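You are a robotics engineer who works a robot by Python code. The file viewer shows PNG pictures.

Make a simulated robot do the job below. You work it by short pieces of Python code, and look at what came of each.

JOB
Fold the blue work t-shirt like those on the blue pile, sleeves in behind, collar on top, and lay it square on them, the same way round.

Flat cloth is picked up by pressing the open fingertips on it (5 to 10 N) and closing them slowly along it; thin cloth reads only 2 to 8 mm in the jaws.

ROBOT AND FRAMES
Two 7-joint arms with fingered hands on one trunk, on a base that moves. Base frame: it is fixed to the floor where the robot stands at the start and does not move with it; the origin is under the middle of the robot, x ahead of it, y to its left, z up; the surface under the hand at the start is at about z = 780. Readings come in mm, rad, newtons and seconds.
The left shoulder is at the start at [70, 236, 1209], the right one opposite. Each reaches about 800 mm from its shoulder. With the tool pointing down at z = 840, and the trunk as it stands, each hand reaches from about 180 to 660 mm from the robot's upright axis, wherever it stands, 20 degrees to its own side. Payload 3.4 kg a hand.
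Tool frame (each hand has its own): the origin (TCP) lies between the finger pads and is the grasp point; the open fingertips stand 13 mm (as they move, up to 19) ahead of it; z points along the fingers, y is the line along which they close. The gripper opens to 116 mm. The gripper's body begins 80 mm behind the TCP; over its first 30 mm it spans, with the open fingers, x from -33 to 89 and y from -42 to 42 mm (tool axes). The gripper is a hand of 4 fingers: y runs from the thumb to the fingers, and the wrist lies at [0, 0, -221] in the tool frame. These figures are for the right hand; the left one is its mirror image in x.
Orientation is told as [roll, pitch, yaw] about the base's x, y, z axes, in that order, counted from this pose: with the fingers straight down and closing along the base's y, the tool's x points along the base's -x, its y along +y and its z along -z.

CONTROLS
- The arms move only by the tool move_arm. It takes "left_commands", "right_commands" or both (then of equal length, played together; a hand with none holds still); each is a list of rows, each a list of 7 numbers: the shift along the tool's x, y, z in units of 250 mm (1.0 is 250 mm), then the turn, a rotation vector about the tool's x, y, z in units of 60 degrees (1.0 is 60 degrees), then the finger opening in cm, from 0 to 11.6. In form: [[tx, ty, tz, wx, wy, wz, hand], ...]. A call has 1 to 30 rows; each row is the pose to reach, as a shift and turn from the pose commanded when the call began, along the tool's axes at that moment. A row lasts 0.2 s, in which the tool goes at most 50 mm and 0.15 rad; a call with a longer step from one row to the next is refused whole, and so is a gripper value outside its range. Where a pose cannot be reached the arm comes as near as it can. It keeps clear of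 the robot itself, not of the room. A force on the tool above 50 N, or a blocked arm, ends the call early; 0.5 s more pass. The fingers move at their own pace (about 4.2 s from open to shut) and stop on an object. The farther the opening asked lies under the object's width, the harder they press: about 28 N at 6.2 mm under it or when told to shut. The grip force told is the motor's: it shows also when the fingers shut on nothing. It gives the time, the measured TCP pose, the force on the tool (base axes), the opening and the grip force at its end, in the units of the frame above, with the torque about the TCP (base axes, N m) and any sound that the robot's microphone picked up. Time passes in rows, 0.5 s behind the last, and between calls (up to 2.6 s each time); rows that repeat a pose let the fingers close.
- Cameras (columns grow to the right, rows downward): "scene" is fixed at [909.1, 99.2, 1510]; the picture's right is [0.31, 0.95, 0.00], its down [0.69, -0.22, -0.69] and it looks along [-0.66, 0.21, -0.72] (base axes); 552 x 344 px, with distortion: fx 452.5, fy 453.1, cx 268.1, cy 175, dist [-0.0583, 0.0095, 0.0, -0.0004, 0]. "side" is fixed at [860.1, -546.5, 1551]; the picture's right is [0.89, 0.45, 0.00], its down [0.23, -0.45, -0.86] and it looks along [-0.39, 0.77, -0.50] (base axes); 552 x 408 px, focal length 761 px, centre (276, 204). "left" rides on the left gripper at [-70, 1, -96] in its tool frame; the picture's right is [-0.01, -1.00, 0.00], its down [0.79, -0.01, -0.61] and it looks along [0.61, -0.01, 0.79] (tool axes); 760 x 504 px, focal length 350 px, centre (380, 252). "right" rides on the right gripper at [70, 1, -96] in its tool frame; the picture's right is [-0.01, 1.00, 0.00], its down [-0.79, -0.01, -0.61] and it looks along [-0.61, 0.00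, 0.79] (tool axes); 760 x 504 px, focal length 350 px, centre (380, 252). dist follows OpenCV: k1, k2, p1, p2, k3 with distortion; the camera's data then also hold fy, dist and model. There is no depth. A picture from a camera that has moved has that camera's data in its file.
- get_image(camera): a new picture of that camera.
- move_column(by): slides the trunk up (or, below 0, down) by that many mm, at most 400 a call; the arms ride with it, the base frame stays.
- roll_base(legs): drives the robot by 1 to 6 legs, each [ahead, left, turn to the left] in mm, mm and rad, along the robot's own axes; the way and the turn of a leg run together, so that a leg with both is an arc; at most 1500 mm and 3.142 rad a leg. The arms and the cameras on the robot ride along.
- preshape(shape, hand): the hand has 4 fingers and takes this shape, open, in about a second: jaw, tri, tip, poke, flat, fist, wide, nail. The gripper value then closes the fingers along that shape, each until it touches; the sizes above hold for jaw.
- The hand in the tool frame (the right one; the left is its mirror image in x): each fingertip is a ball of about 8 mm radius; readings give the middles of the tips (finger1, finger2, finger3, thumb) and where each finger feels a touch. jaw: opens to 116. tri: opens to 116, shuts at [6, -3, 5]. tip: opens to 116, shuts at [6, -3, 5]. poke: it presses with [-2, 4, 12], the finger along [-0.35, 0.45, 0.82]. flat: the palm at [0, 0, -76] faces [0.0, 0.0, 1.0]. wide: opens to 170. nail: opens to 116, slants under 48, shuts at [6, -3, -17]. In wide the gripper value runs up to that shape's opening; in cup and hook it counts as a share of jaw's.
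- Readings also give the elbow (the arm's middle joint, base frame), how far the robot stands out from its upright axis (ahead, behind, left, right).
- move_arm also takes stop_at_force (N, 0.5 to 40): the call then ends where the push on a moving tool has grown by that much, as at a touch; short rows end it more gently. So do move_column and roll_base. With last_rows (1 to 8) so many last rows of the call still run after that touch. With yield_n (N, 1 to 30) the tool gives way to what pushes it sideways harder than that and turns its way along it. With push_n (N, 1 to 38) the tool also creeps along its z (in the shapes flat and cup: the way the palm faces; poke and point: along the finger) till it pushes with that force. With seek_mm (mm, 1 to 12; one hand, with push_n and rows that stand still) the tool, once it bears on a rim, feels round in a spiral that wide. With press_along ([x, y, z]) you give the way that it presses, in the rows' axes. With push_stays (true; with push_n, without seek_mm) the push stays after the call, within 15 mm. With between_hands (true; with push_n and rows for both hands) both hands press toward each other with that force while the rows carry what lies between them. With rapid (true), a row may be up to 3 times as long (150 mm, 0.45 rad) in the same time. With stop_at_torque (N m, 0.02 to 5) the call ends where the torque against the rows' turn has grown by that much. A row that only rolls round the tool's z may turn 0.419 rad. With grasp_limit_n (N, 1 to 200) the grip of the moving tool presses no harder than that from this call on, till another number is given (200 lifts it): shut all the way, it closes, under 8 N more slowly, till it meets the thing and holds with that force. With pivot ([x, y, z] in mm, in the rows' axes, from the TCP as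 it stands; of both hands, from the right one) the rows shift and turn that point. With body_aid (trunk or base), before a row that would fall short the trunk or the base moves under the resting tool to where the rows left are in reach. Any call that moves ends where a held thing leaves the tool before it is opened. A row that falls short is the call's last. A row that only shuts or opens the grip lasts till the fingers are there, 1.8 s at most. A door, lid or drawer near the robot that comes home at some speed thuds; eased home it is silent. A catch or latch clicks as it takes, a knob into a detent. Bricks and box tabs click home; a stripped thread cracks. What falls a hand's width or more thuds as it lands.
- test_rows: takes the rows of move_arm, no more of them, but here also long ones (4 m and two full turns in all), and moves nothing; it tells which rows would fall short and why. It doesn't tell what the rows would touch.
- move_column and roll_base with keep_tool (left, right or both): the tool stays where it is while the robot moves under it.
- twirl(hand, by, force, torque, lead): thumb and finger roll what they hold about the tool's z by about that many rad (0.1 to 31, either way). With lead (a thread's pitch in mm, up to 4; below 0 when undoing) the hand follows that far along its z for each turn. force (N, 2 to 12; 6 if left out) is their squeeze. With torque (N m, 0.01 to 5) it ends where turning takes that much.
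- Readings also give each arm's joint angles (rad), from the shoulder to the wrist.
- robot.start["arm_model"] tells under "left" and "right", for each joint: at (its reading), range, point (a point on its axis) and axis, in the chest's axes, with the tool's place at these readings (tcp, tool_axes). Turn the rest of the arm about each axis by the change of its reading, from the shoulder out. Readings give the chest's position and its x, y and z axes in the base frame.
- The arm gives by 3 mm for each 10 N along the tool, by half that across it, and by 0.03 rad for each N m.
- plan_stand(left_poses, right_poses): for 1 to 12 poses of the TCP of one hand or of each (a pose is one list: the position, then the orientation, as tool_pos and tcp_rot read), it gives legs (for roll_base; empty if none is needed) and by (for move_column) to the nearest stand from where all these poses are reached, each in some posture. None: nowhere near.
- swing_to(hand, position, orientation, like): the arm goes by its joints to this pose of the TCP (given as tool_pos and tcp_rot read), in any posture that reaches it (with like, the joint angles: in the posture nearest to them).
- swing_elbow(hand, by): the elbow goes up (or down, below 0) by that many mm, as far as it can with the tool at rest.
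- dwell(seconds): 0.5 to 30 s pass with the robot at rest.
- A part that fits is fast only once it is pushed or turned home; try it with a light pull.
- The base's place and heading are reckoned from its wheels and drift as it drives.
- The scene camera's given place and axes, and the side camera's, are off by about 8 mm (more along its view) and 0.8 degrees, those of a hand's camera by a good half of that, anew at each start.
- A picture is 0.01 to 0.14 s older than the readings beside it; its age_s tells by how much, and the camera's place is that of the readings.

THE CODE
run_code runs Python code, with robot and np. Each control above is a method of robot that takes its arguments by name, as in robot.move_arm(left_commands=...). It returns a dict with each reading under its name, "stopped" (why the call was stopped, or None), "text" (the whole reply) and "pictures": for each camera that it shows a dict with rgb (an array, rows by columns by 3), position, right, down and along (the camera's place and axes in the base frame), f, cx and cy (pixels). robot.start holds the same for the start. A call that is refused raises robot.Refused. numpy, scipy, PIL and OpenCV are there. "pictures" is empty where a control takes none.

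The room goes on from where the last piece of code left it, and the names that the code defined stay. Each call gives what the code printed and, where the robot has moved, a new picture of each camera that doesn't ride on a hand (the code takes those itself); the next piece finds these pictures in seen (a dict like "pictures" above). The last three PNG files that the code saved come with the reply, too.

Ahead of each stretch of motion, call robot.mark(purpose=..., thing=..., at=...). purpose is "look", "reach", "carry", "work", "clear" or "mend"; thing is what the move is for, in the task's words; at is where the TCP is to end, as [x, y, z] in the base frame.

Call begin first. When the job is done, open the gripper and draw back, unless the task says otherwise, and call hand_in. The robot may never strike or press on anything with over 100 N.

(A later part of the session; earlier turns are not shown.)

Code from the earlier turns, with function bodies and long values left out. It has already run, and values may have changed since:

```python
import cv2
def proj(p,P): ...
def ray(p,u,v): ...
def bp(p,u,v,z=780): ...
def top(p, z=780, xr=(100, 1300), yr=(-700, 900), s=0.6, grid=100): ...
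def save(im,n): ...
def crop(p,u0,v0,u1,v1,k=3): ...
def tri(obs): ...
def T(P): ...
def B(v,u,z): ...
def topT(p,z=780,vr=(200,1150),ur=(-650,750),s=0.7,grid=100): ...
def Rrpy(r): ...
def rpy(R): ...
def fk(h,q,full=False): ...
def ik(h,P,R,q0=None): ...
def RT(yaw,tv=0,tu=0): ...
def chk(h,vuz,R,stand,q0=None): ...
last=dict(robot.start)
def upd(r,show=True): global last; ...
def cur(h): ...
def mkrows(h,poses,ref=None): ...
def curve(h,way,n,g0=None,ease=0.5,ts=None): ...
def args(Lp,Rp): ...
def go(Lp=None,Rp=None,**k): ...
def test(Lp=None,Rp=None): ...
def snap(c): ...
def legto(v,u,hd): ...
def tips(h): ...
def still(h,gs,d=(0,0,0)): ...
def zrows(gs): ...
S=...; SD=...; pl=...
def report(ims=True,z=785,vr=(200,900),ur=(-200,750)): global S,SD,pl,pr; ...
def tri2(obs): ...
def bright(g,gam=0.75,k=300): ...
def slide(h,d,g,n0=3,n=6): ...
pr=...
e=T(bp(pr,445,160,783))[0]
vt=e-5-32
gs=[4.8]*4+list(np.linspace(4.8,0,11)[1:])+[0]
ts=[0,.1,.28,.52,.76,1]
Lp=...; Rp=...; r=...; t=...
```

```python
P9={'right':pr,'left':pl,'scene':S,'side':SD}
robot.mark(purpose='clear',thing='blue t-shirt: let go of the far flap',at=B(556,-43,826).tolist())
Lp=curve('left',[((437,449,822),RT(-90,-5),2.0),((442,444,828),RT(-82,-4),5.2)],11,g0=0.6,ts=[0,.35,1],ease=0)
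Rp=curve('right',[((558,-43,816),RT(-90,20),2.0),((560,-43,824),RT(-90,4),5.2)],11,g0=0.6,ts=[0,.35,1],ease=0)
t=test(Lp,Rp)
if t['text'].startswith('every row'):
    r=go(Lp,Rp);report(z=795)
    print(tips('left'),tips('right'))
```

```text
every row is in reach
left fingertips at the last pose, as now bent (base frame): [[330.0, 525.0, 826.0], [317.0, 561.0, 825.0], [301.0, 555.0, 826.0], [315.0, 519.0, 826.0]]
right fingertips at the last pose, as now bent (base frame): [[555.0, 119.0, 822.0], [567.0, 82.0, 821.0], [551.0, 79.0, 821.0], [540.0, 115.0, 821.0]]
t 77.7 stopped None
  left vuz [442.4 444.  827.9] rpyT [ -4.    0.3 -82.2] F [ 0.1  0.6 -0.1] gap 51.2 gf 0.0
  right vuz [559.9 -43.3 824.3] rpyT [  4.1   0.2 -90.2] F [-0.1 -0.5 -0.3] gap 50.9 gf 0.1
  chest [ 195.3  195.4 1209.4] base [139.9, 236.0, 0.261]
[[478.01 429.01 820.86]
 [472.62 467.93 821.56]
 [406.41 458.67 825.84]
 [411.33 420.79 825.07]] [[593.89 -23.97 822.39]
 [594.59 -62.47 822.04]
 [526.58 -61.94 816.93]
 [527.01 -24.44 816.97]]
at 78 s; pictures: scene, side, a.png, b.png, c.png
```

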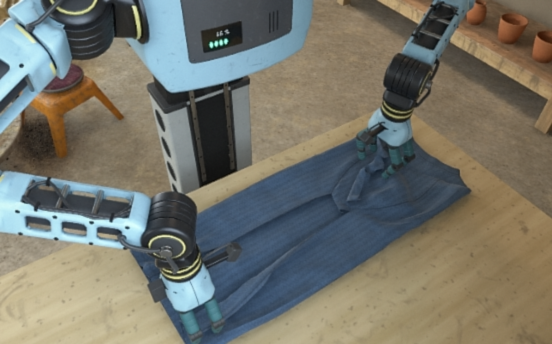

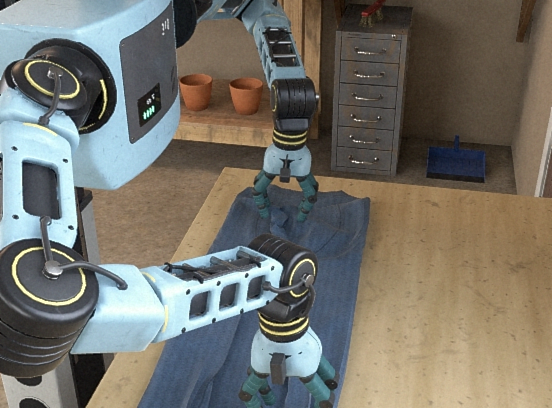

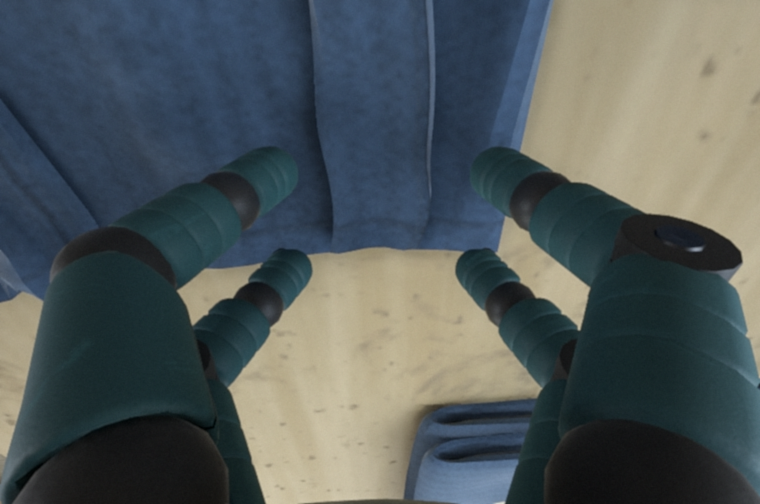

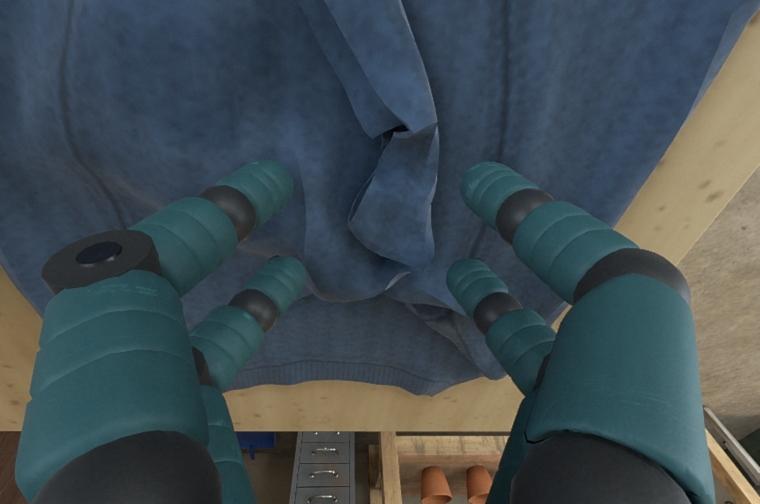

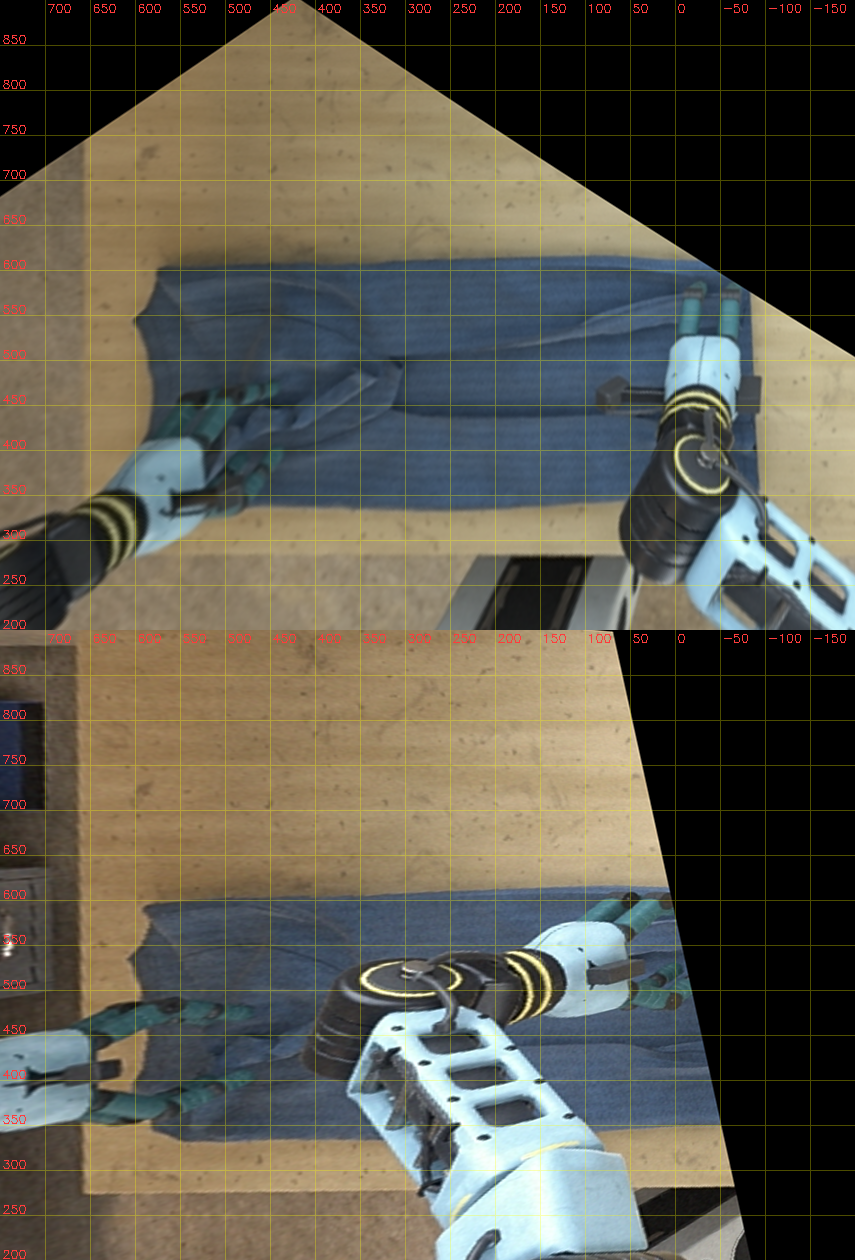

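```python
robot.mark(purpose='work',thing='blue t-shirt: smooth the far flap',at=B(480,-43,816).tolist())
ts=[0,.15,.8,1]
Lp=curve('left',[((440,440,821),RT(-72,-13),5.2),((368,408,821),RT(-68,-16),5.2),((385,405,870),RT(-68,-22),5.2)],18,ts=ts,ease=0.1)
Rp=curve('right',[((558,-43,815),RT(-90,-10),5.2),((478,-40,816),RT(-90,-10),5.2),((462,-42,868),RT(-84,-5),5.2)],18,ts=ts,ease=0.1)
t=test(Lp,Rp)
if t['text'].startswith('every row'):
    r=go(Lp,Rp);report(z=790)
```

```text
every row is in reach
left fingertips at the last pose, as now bent (base frame): [[305.0, 492.0, 850.0], [284.0, 523.0, 857.0], [234.0, 484.0, 879.0], [255.0, 453.0, 874.0]]
right fingertips at the last pose, as now bent (base frame): [[483.0, 105.0, 860.0], [496.0, 69.0, 859.0], [433.0, 46.0, 865.0], [420.0, 82.0, 865.0]]
t 81.8 stopped None
  left vuz [384.8 404.6 870.2] rpyT [-20.6   8.2 -69.4] F [ 0.3  0.7 -0.2] gap 51.4 gf 0.0
  right vuz [462.4 -41.7 867.2] rpyT [ -4.9   0.3 -84.2] F [ 0.   0.1 -0.1] gap 51.0 gf 0.0
  chest [ 195.2  195.2 1209.7] base [139.9, 236.0, 0.261]
at 82 s; pictures: scene, side, a.png, b.png, c.png
```

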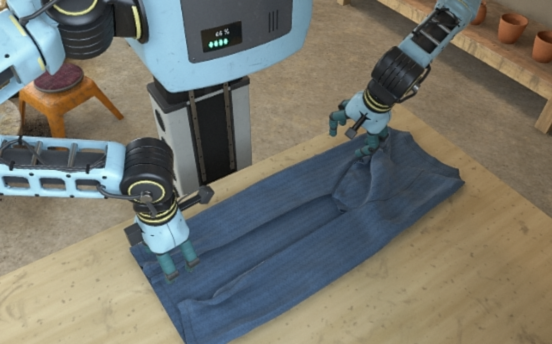

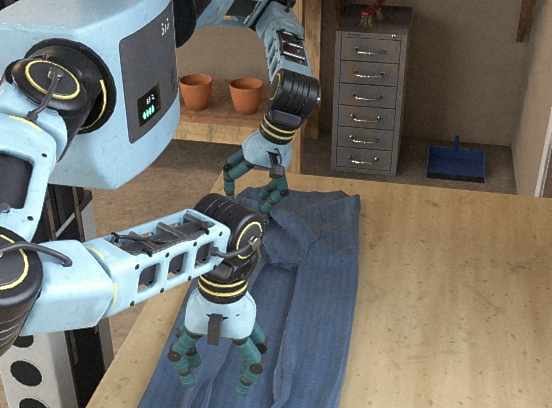

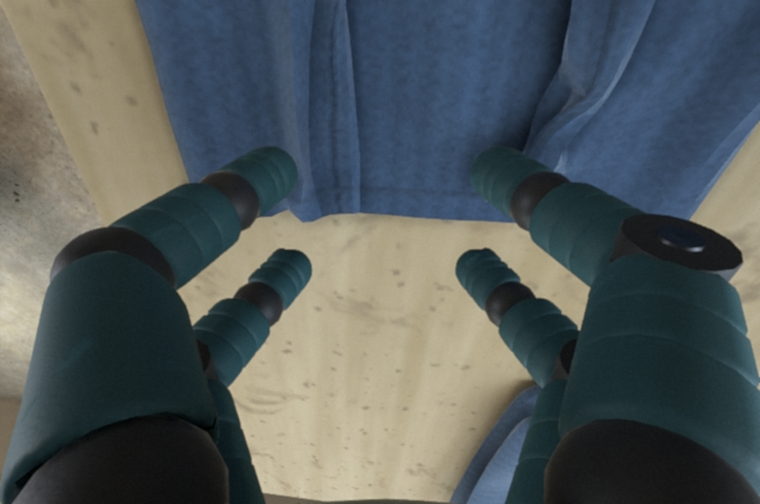

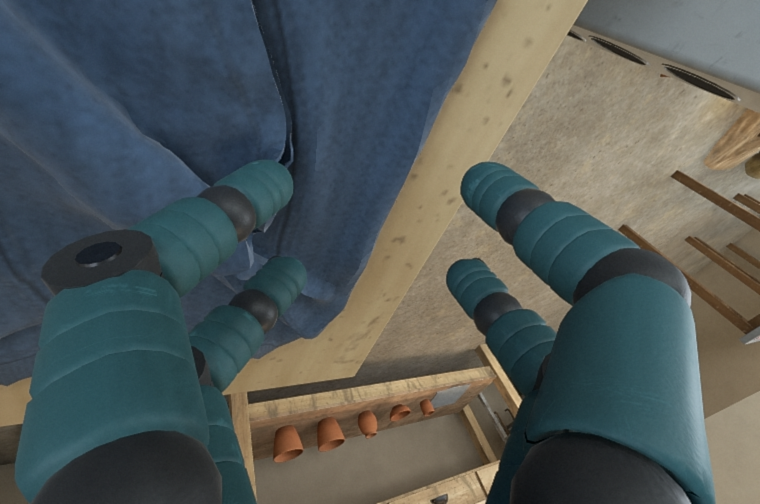

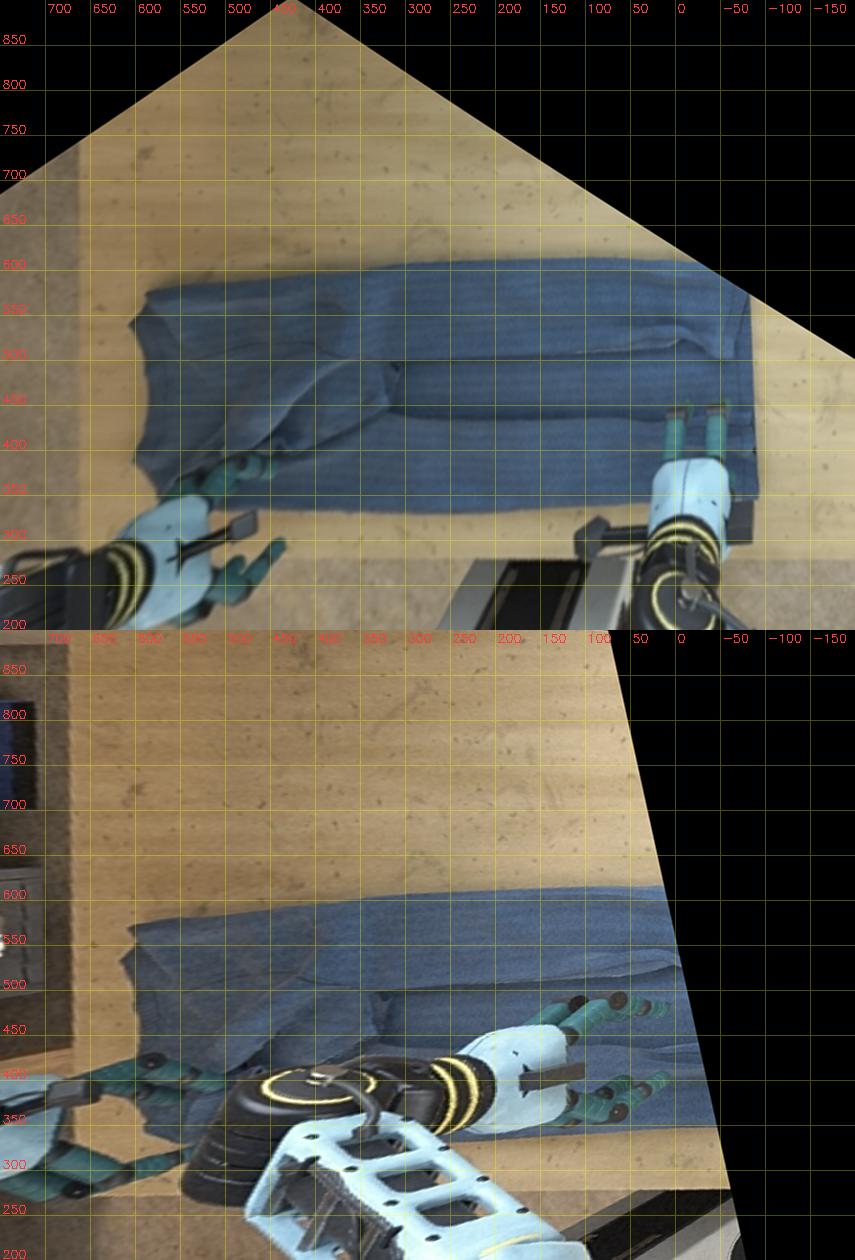

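```python
P10={'right':pr,'left':pl,'scene':S,'side':SD}
robot.mark(purpose='mend',thing='blue t-shirt: ease the far fold out at the shoulder',at=B(535,505,810).tolist())
Lp=curve('left',[((460,425,893),RT(-80,-12),4.0),((520,460,885),RT(-90,0),3.0)],7)
t=test(Lp,None)
if t['text'].startswith('every row'):
    r=go(Lp,None);report(z=790)
    save(bright(crop(SD,190,160,390,300,5.5)),'a.png')
    save(bright(pl['rgb']),'b.png')
    save(bright(crop(S,300,100,490,240,5.5)),'c.png')
```

```text
every row is in reach
left fingertips at the last pose, as now bent (base frame): [[426.0, 566.0, 880.0], [417.0, 603.0, 880.0], [351.0, 586.0, 880.0], [360.0, 549.0, 880.0]]
t 83.8 stopped None
  left vuz [520.4 460.6 884.6] rpyT [ -0.2   0.1 -90. ] F [-0.1 -0.2  0.3] gap 28.9 gf 0.0
  right vuz [462.1 -42.  867.6] rpyT [ -5.    0.3 -84.2] F [-0.1 -0.1  0. ] gap 51.0 gf 0.0
  chest [ 195.3  195.4 1209.7] base [139.9, 236.0, 0.261]
at 84 s; pictures: scene, side, a.png, b.png, c.png
```

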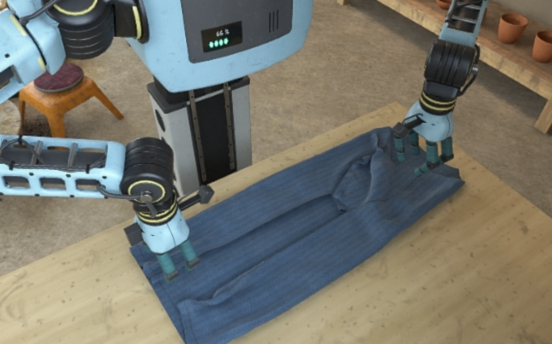

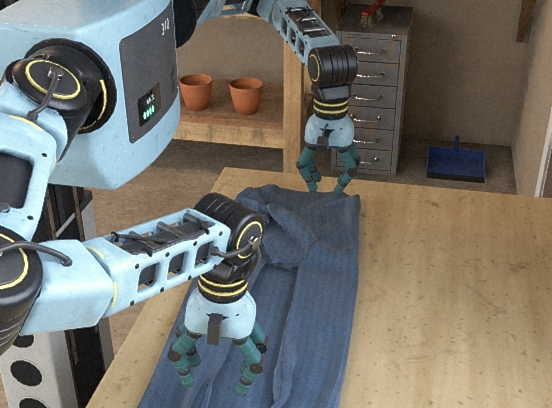

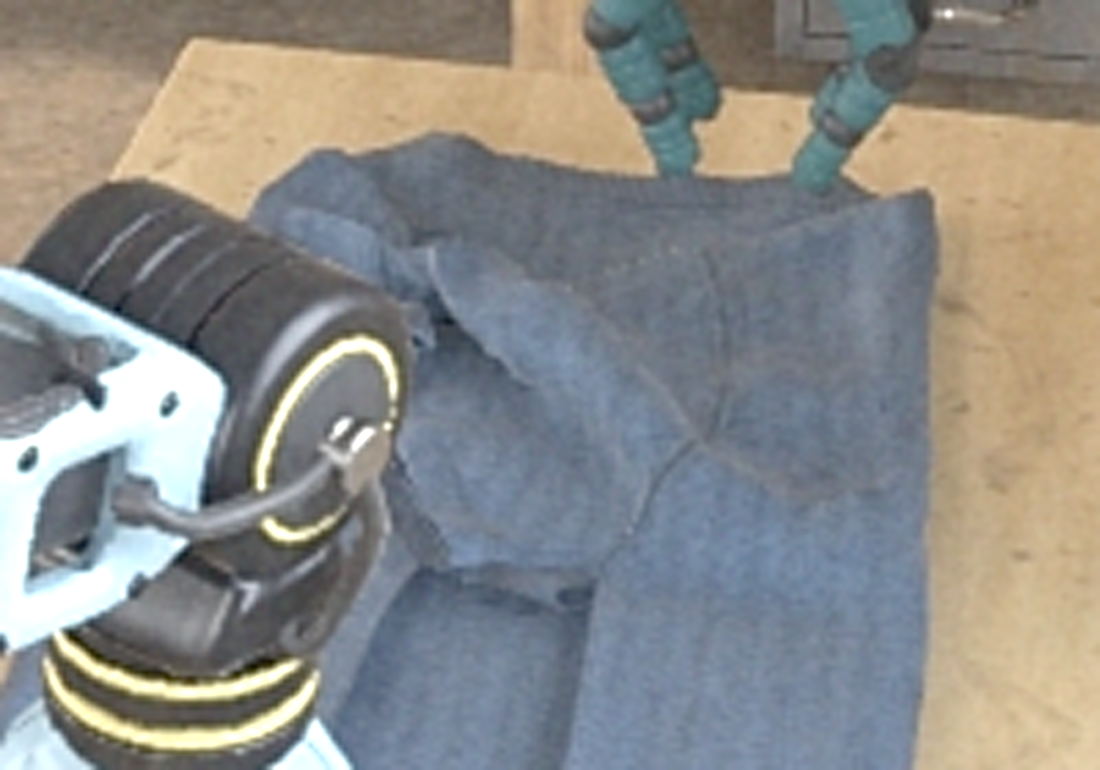

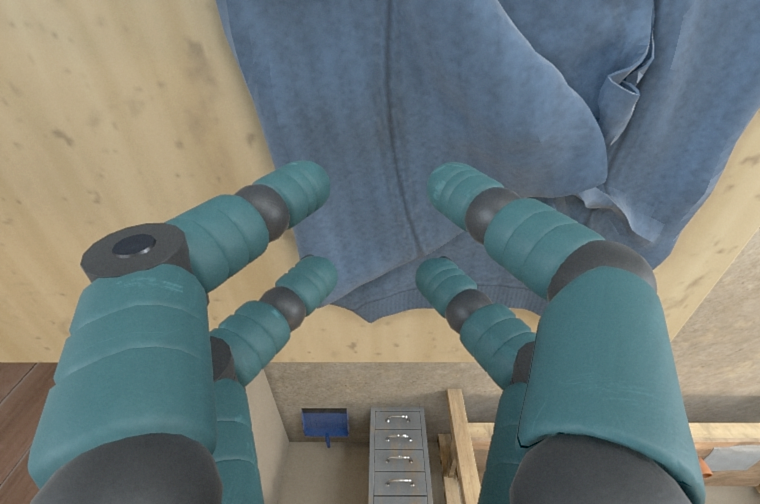

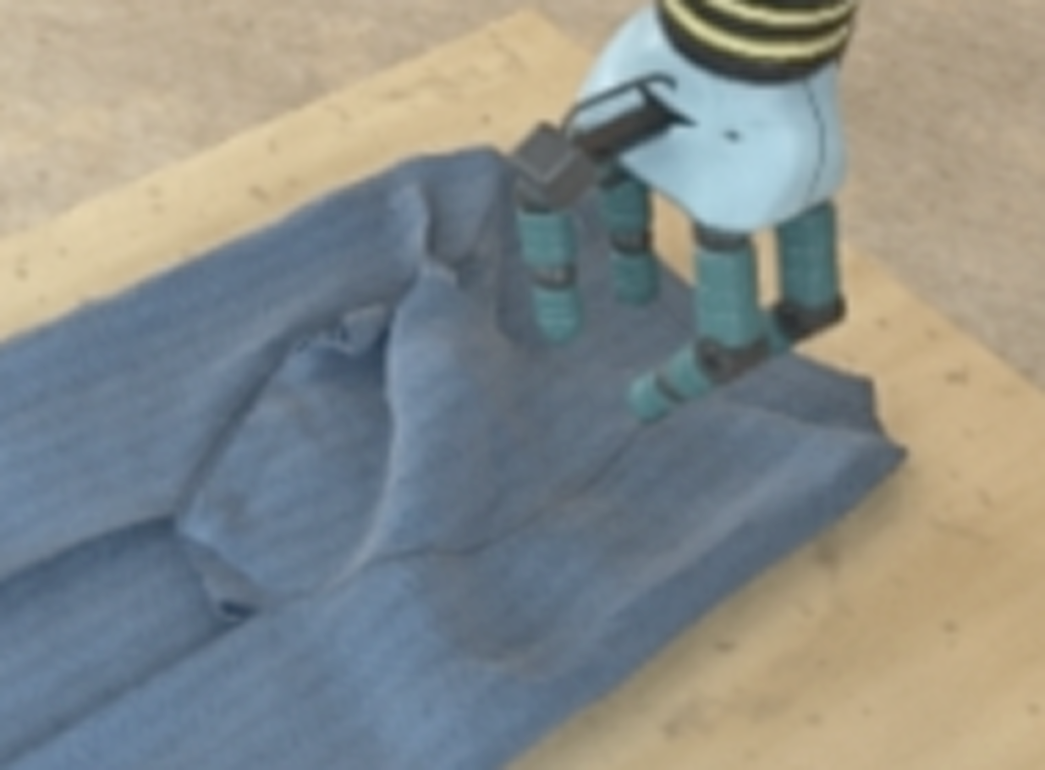

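```python
P11={'right':pr,'left':pl,'scene':S,'side':SD}
sd=lambda u,v:(SD,190+u/5.5,160+v/5.5); sc=lambda u,v:(S,300+u/5.5,100+v/5.5)
print('far corner',tri2([sd(928,192),sc(905,452)]))
print('far neck',tri2([sd(835,178),sc(872,380)]),tri2([sd(835,178),sc(872,380),(pl,371,322)]))
print('seam/ridge',tri2([sd(700,440),sc(385,558)]))
print('ridge tip',tri2([sd(432,250),sc(455,285)]),tri2([sd(432,250),sc(455,285),(pl,582,192)]))
print('shoulder pt',tri2([sd(706,250),(pl,421,257)]))
print('near sleeve corner',tri2([sd(585,600),sc(235,612)]))
print('near corner',tri2([sd(315,152),sc(495,150)]))
for z in (785,800):
    print(z,[T(bp(pl,u,v,z))[:2].round() for u,v in [(217,0),(258,115),(297,250),(305,303),(371,322),(660,275),(720,175)]])
```

```text
far corner (array([577., 581., 800.]), [array([1.3, 1.5]), array([-0.3, -1.8])])
far neck (array([537., 615., 784.]), [array([0.5, 0.6]), array([-0.1, -0.8])]) (array([531., 627., 774.]), [array([-1.7,  1.6]), array([ 0.3, -1.4]), array([-5.3,  1. ])])
seam/ridge (array([531., 341., 840.]), [array([0.7, 0.8]), array([-0.1, -1. ])])
ridge tip (array([413., 490., 806.]), [array([1.4, 1.9]), array([-0.2, -2. ])]) (array([416., 479., 814.]), [array([1.7, 1.2]), array([-2.3, -2.2]), array([-7.4,  3.3])])
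shoulder pt (array([496., 538., 794.]), [array([-2.1, -0.2]), array([-6.2,  0.2])])
near sleeve corner (array([502., 303., 803.]), [array([0.2, 0.2]), array([-0. , -0.3])])
near corner (array([347., 579., 790.]), [array([1. , 1.5]), array([-0.1, -1.5])])
785 [array([594., 397.]), array([586., 448.]), array([577., 539.]), array([578., 592.]), array([526., 614.]), array([310., 561.]), array([314., 481.])]
800 [array([589., 397.]), array([581., 443.]), array([573., 528.]), array([574., 576.]), array([526., 597.]), array([326., 548.]), array([330., 474.])]
at 84 s; pictures: none, as the robot has not moved
```

```python
def enh(g):
    g=g.astype(np.float32);m=cv2.GaussianBlur(g,(0,0),25);o=np.clip(128+(g-m)*3.0+(m-m.mean())*0.8,0,255);return o.astype(np.uint8)
save(enh(crop(pl,480,0,720,260,4)),'a.png')
save(enh(crop(P10['left'],100,0,400,340,3)),'b.png')
Ss=np.mean([snap('scene')['rgb'] for i in range(4)],0).astype(np.uint8)
save(enh(crop({'rgb':Ss},320,115,420,225,9)),'c.png')
```

```text
at 84 s; pictures: a.png, b.png, c.png
```

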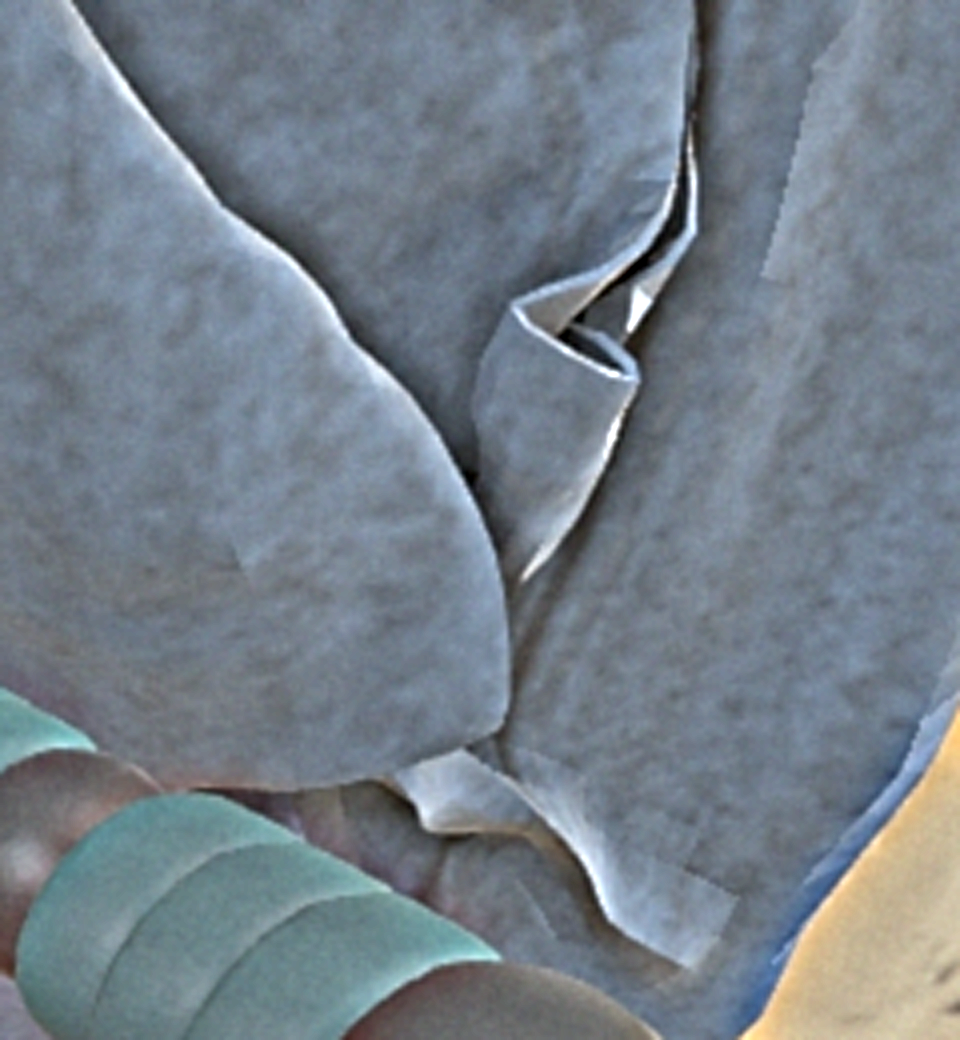

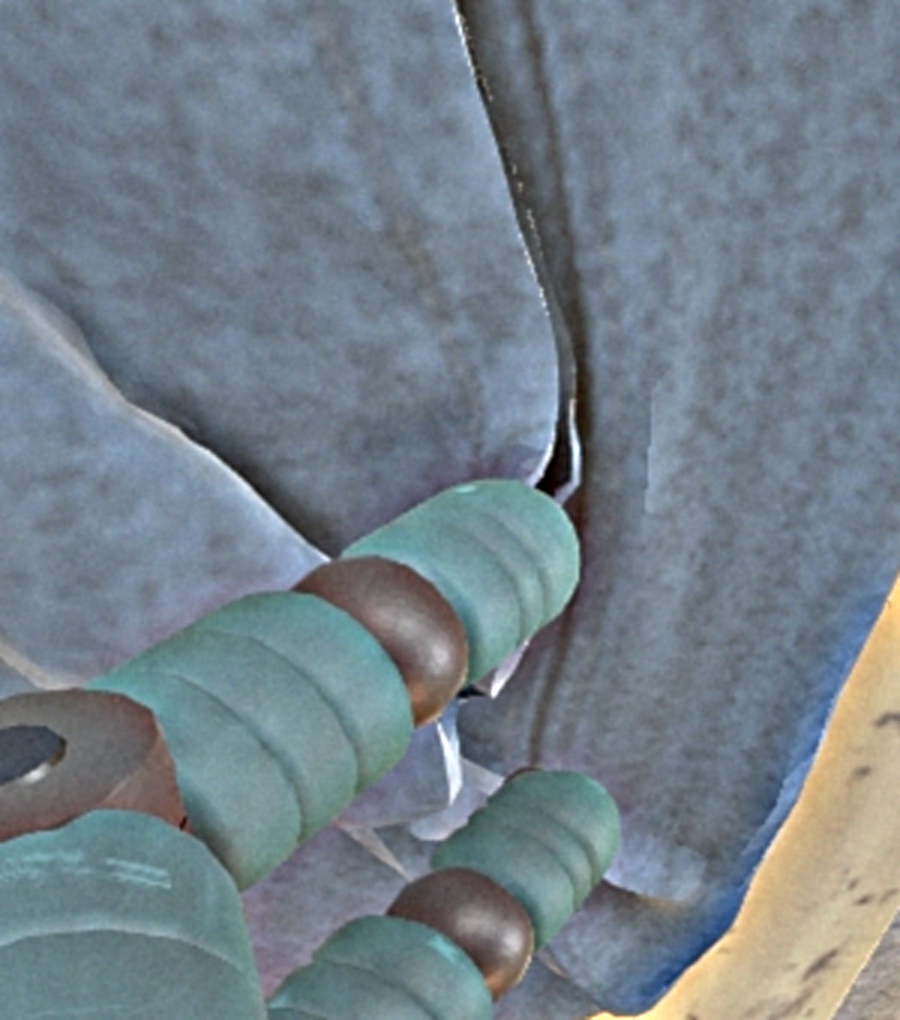

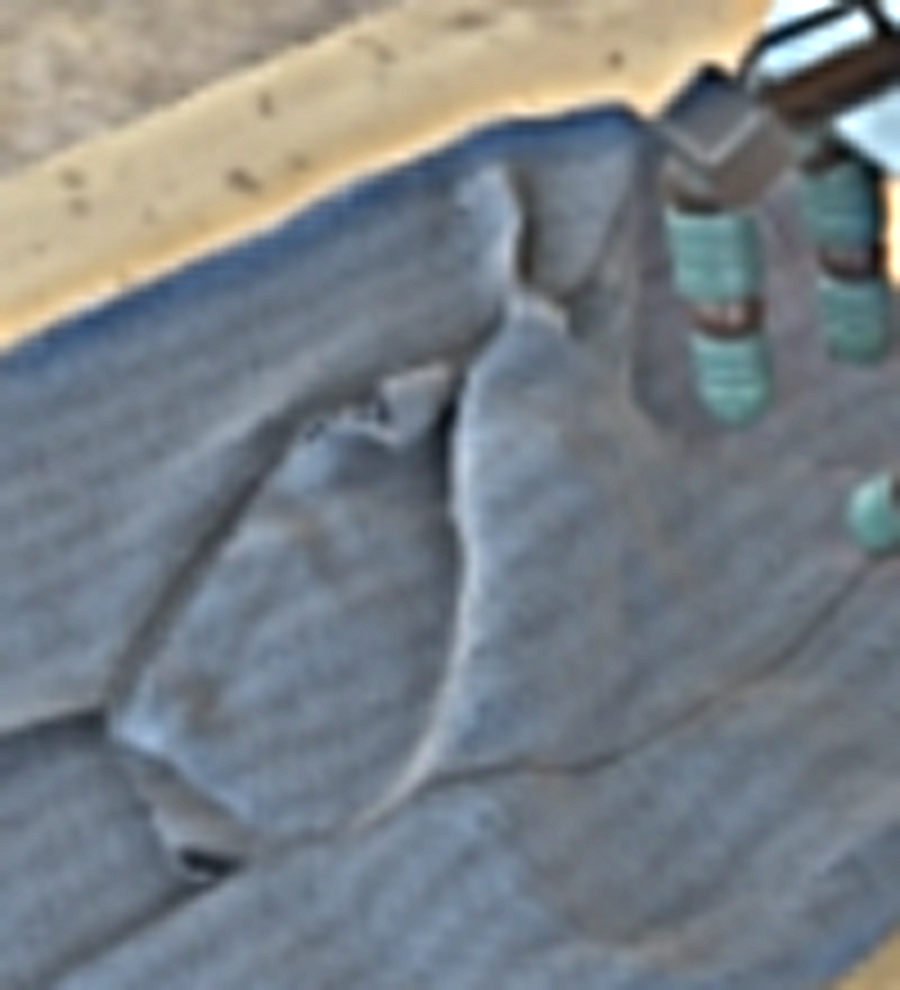

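```python
Lp=curve('left',[((527,508,845),RT(-90),2.0),((528,515,801.5),RT(-90),2.0),((553,517,801.5),RT(-90),2.0)],14,ts=[0,.3,.62,1],ease=0.1)
r=go(Lp,None);report(z=790)
save(bright(crop(SD,190,160,390,300,5.5)),'a.png')
```

```text
t 87.4 stopped None
  left vuz [553.  516.6 802.2] rpyT [  0.2  -0.2 -90. ] F [-0.6 -0.2  0. ] gap 20.3 gf 0.0
  right vuz [461.9 -41.9 867.7] rpyT [ -5.    0.3 -84.2] F [-0.2  0.1  0.1] gap 51.0 gf 0.1
  chest [ 195.1  195.6 1209.7] base [139.9, 236.0, 0.261]
at 87 s; pictures: scene, side, b.png, c.png, a.png
```

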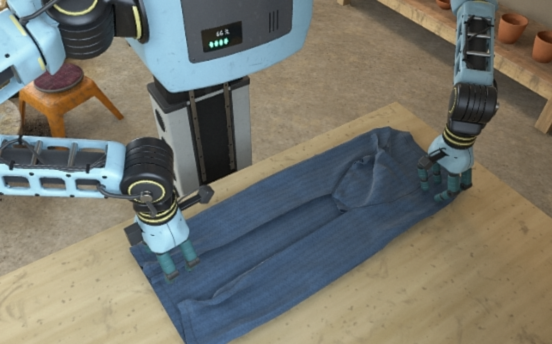

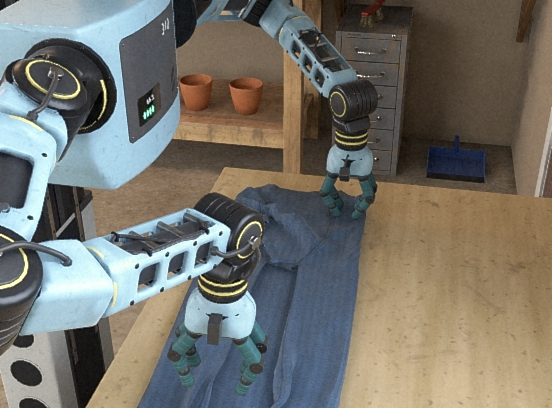

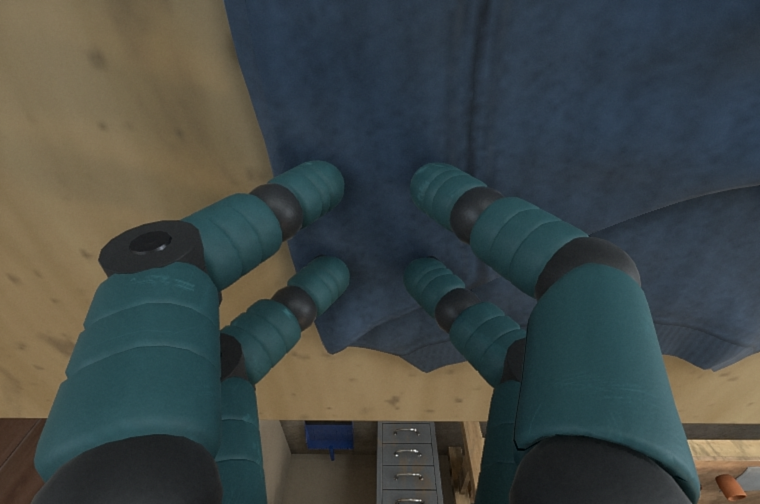

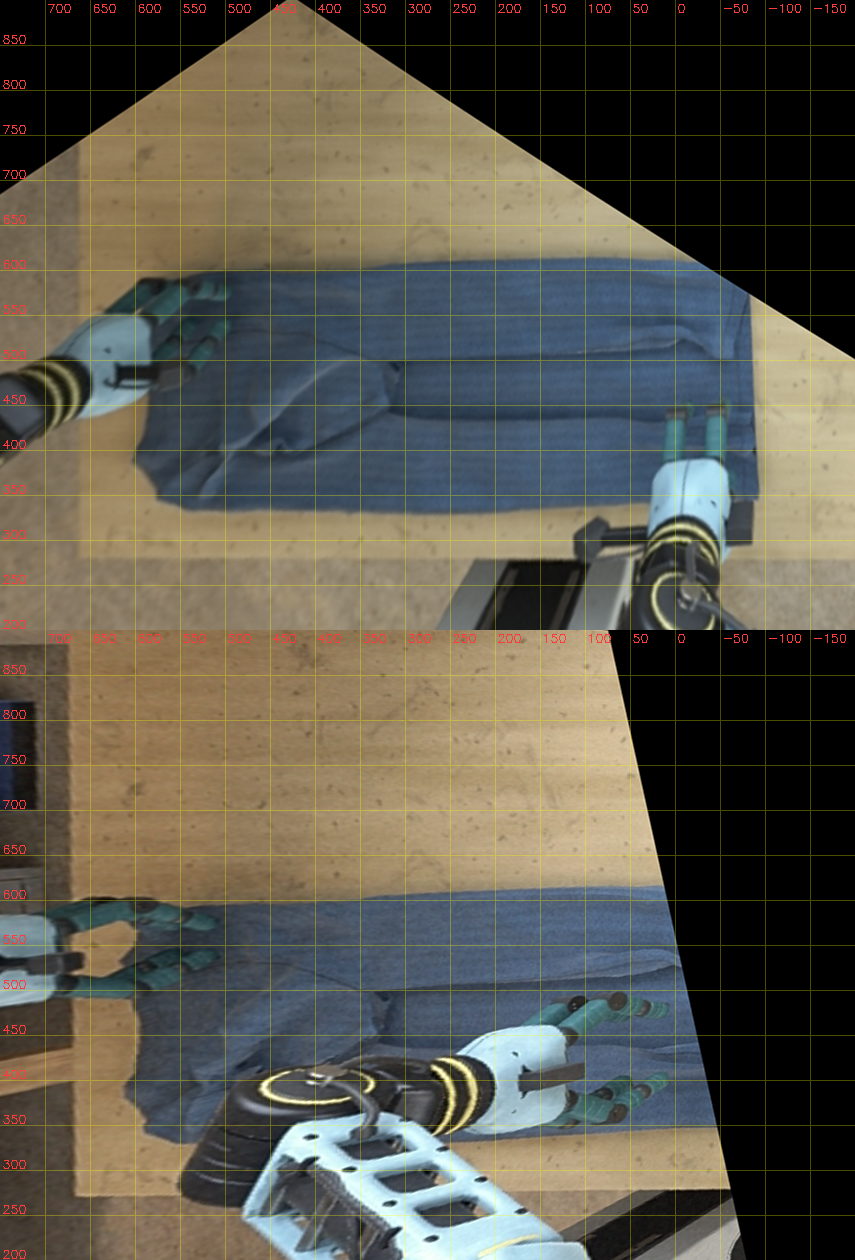

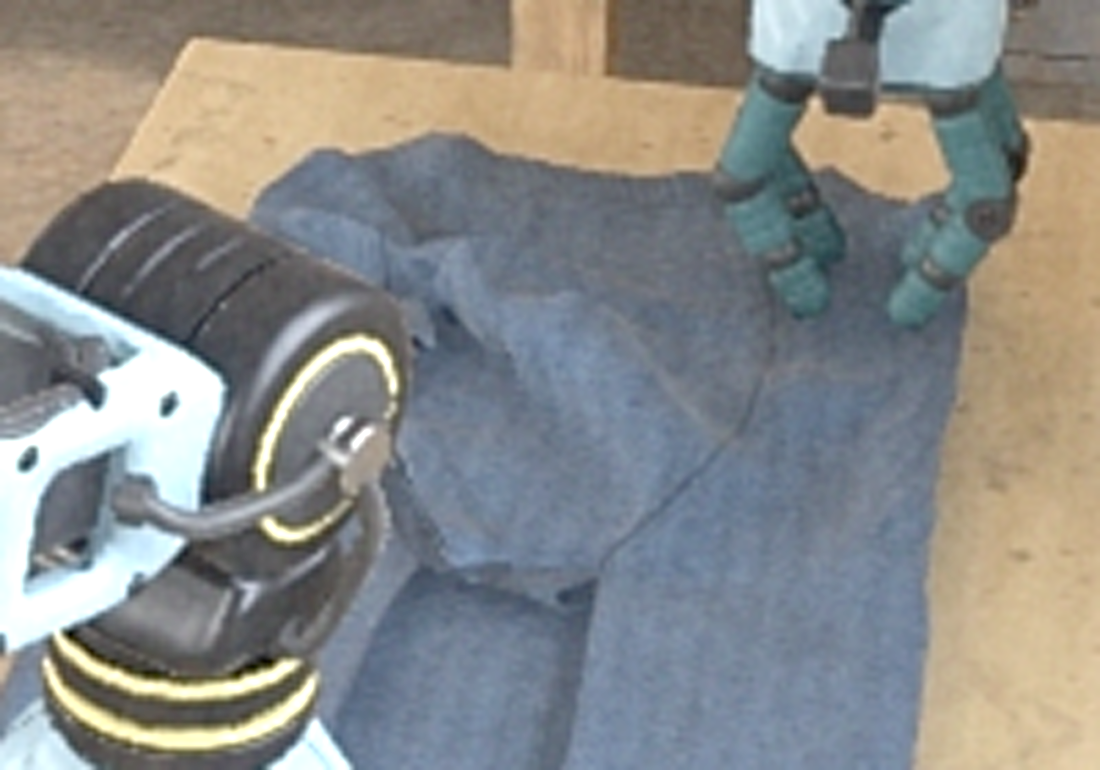

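```python
Lp=curve('left',[((575,517,801.5),RT(-90),2.0),((577,515,830),RT(-88),2.4),((575,440,900),RT(-70),4.0)],12,ts=[0,.35,.55,1],ease=0.1)
r=go(Lp,None);report(z=790)
save(bright(crop(SD,190,160,390,300,5.5)),'a.png')
for st,h,p in [((130,80,0,1209),'left',(582,-42,795)),((130,80,0,1209),'right',(366,-48,795)),((130,80,0,1209),'left',(582,130,1000)),((130,80,0,1209),'right',(366,130,1000)),
   ((130,310,0,1209),'left',(575,360,1000)),((130,310,0,1209),'right',(360,360,1000)),((130,310,0,1209),'left',(575,530,820)),((130,310,0,1209),'right',(360,530,820)),((130,310,0,1209),'right',(360,270,795)),((130,310,0,1209),'left',(575,270,795))]:
    q,e,el=chk(h,p,RT(0),st,last[h+'_joint angles']);print(st,h,p,q,round(e,1),el.round())
```

```text
t 90.2 stopped None
  left vuz [575.  439.6 900.1] rpyT [  0.4   0.2 -70.1] F [-0.2  0.4 -0.1] gap 39.4 gf 0.0
  right vuz [462.1 -42.4 867.5] rpyT [ -5.    0.3 -84.2] F [0.  0.1 0. ] gap 51.0 gf 0.0
  chest [ 195.6  194.9 1208.6] base [139.9, 236.0, 0.261]
(130, 80, 0, 1209) left (582, -42, 795) [ 1.02 -0.31 -1.41  0.74  0.98 -1.4   2.63] 0.0 [ 415.  204. 1083.]
(130, 80, 0, 1209) right (366, -48, 795) [ 1.05  0.83 -1.89  2.34  0.81 -1.36  0.09] 0.0 [ 370. -341. 1099.]
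(130, 80, 0, 1209) left (582, 130, 1000) [ 1.3   0.4  -1.22  1.69  1.35 -1.83  2.78] 0.0 [ 453.  397. 1150.]
(130, 80, 0, 1209) right (366, 130, 1000) [ 1.4   0.08 -1.44  2.12  1.49 -1.76  0.45] 0.0 [ 469. -152. 1167.]
(130, 310, 0, 1209) left (575, 360, 1000) [ 1.3   0.41 -1.22  1.72  1.35 -1.83  2.81] 0.0 [ 451.  629. 1149.]
(130, 310, 0, 1209) right (360, 360, 1000) [ 1.4   0.07 -1.44  2.13  1.49 -1.76  0.47] 0.0 [ 469.   80. 1167.]
(130, 310, 0, 1209) left (575, 530, 820) [ 0.9   0.87 -1.26  1.75  1.12 -1.43  2.42] 0.0 [ 357.  736. 1095.]
(130, 310, 0, 1209) right (360, 530, 820) [ 0.77 -0.38 -1.57  1.31  0.77 -1.6   0.08] 16.4 [ 366.  201. 1034.]
(130, 310, 0, 1209) right (360, 270, 795) [ 1.05  0.46 -1.87  2.17  0.88 -1.44  0.27] 0.0 [ 417.  -24. 1075.]
(130, 310, 0, 1209) left (575, 270, 795) [ 0.94  0.06 -1.35  1.23  0.92 -1.51  2.69] 0.0 [ 423.  532. 1053.]
at 90 s; pictures: scene, side, b.png, c.png, a.png
```

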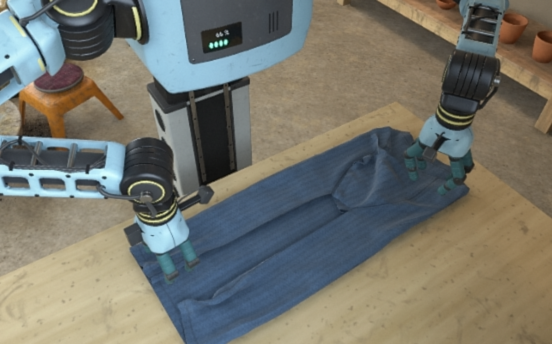

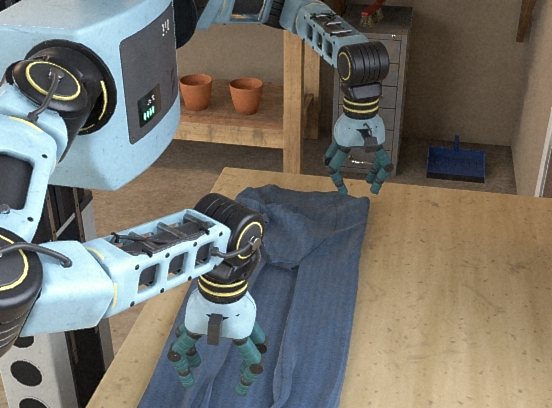

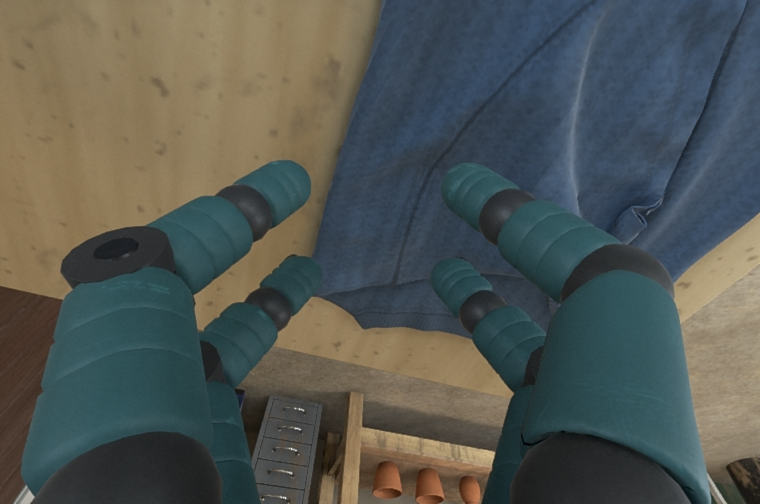

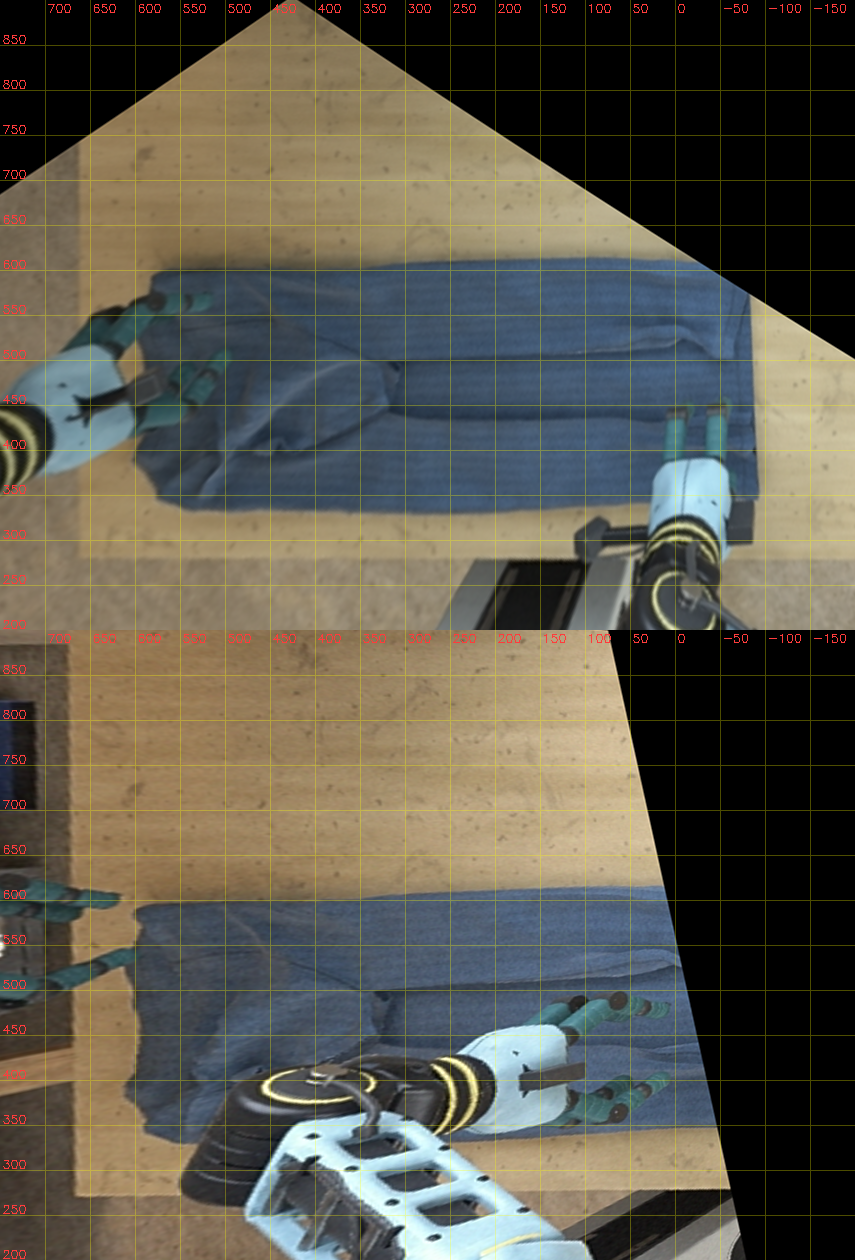

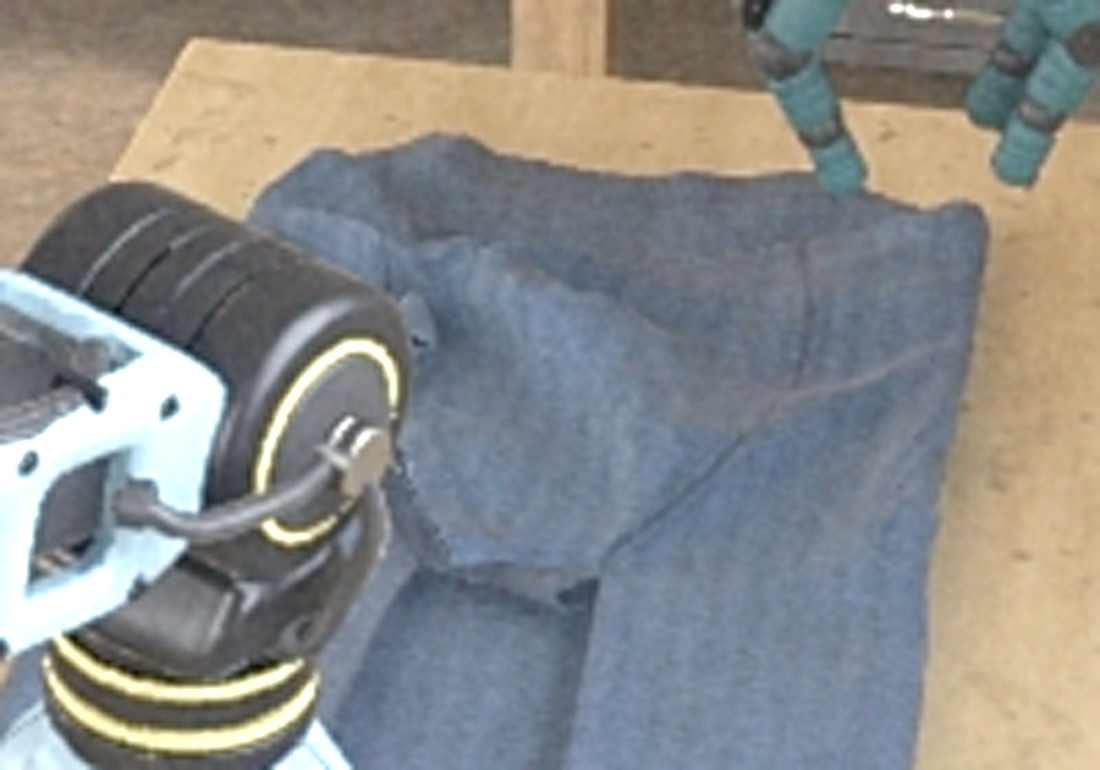

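```python
P12={'right':pr,'left':pl,'scene':S,'side':SD}
robot.mark(purpose='reach',thing='blue t-shirt: both hem corners',at=B(368,-42,798).tolist())
r=upd(robot.roll_base(legs=[legto(130,70,0)]))
Lp=curve('left',[((560,120,895),RT(-130),5.4),((578,-32,850),RT(-180),6.0)],20)
Rp=curve('right',[((378,-100,872),RT(-42),5.6),((370,-42,850),RT(0),6.0)],20)
t=test(Lp,Rp)
if t['text'].startswith('every row'):
    r=go(Lp,Rp);report(z=790)
    save(np.hstack([topT(pr,787,(300,650),(-150,80),2.5,25),topT(pl,787,(300,650),(-150,80),2.5,25)]),'c.png')
```

```text
t 92.3 stopped None
  left vuz [514.  312.5 899.6] rpyT [  0.3   0.1 -70.6] F [0.1 0.3 0. ] gap 39.4 gf 0.0
  right vuz [ 397.  -168.4  867.6] rpyT [ -5.    0.3 -84.7] F [0.  0.1 0.3] gap 51.0 gf 0.1
  chest [ 132.5   71.4 1208.6] base [108.3, 102.0, 0.251]
right hand would fall short: row 5, 6, 7, 8, 9, 10, 11, 12, 13, 14 (row 5: joint 4 at its end (1 is at the shoulder); short by 4.0 mm and 0.035 rad; another posture of the arm reaches the last pose; with body_aid the robot looks for a place from which the rows are in reach)
left fingertips at the last pose, as now bent (base frame): [[556.0, 82.0, 845.0], [593.0, 91.0, 845.0], [579.0, 145.0, 845.0], [542.0, 136.0, 845.0]]
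right fingertips at the last pose, as now bent (base frame): [[342.0, 80.0, 845.0], [378.0, 89.0, 845.0], [395.0, 24.0, 845.0], [359.0, 14.0, 845.0]]
at 92 s; pictures: scene, side
```

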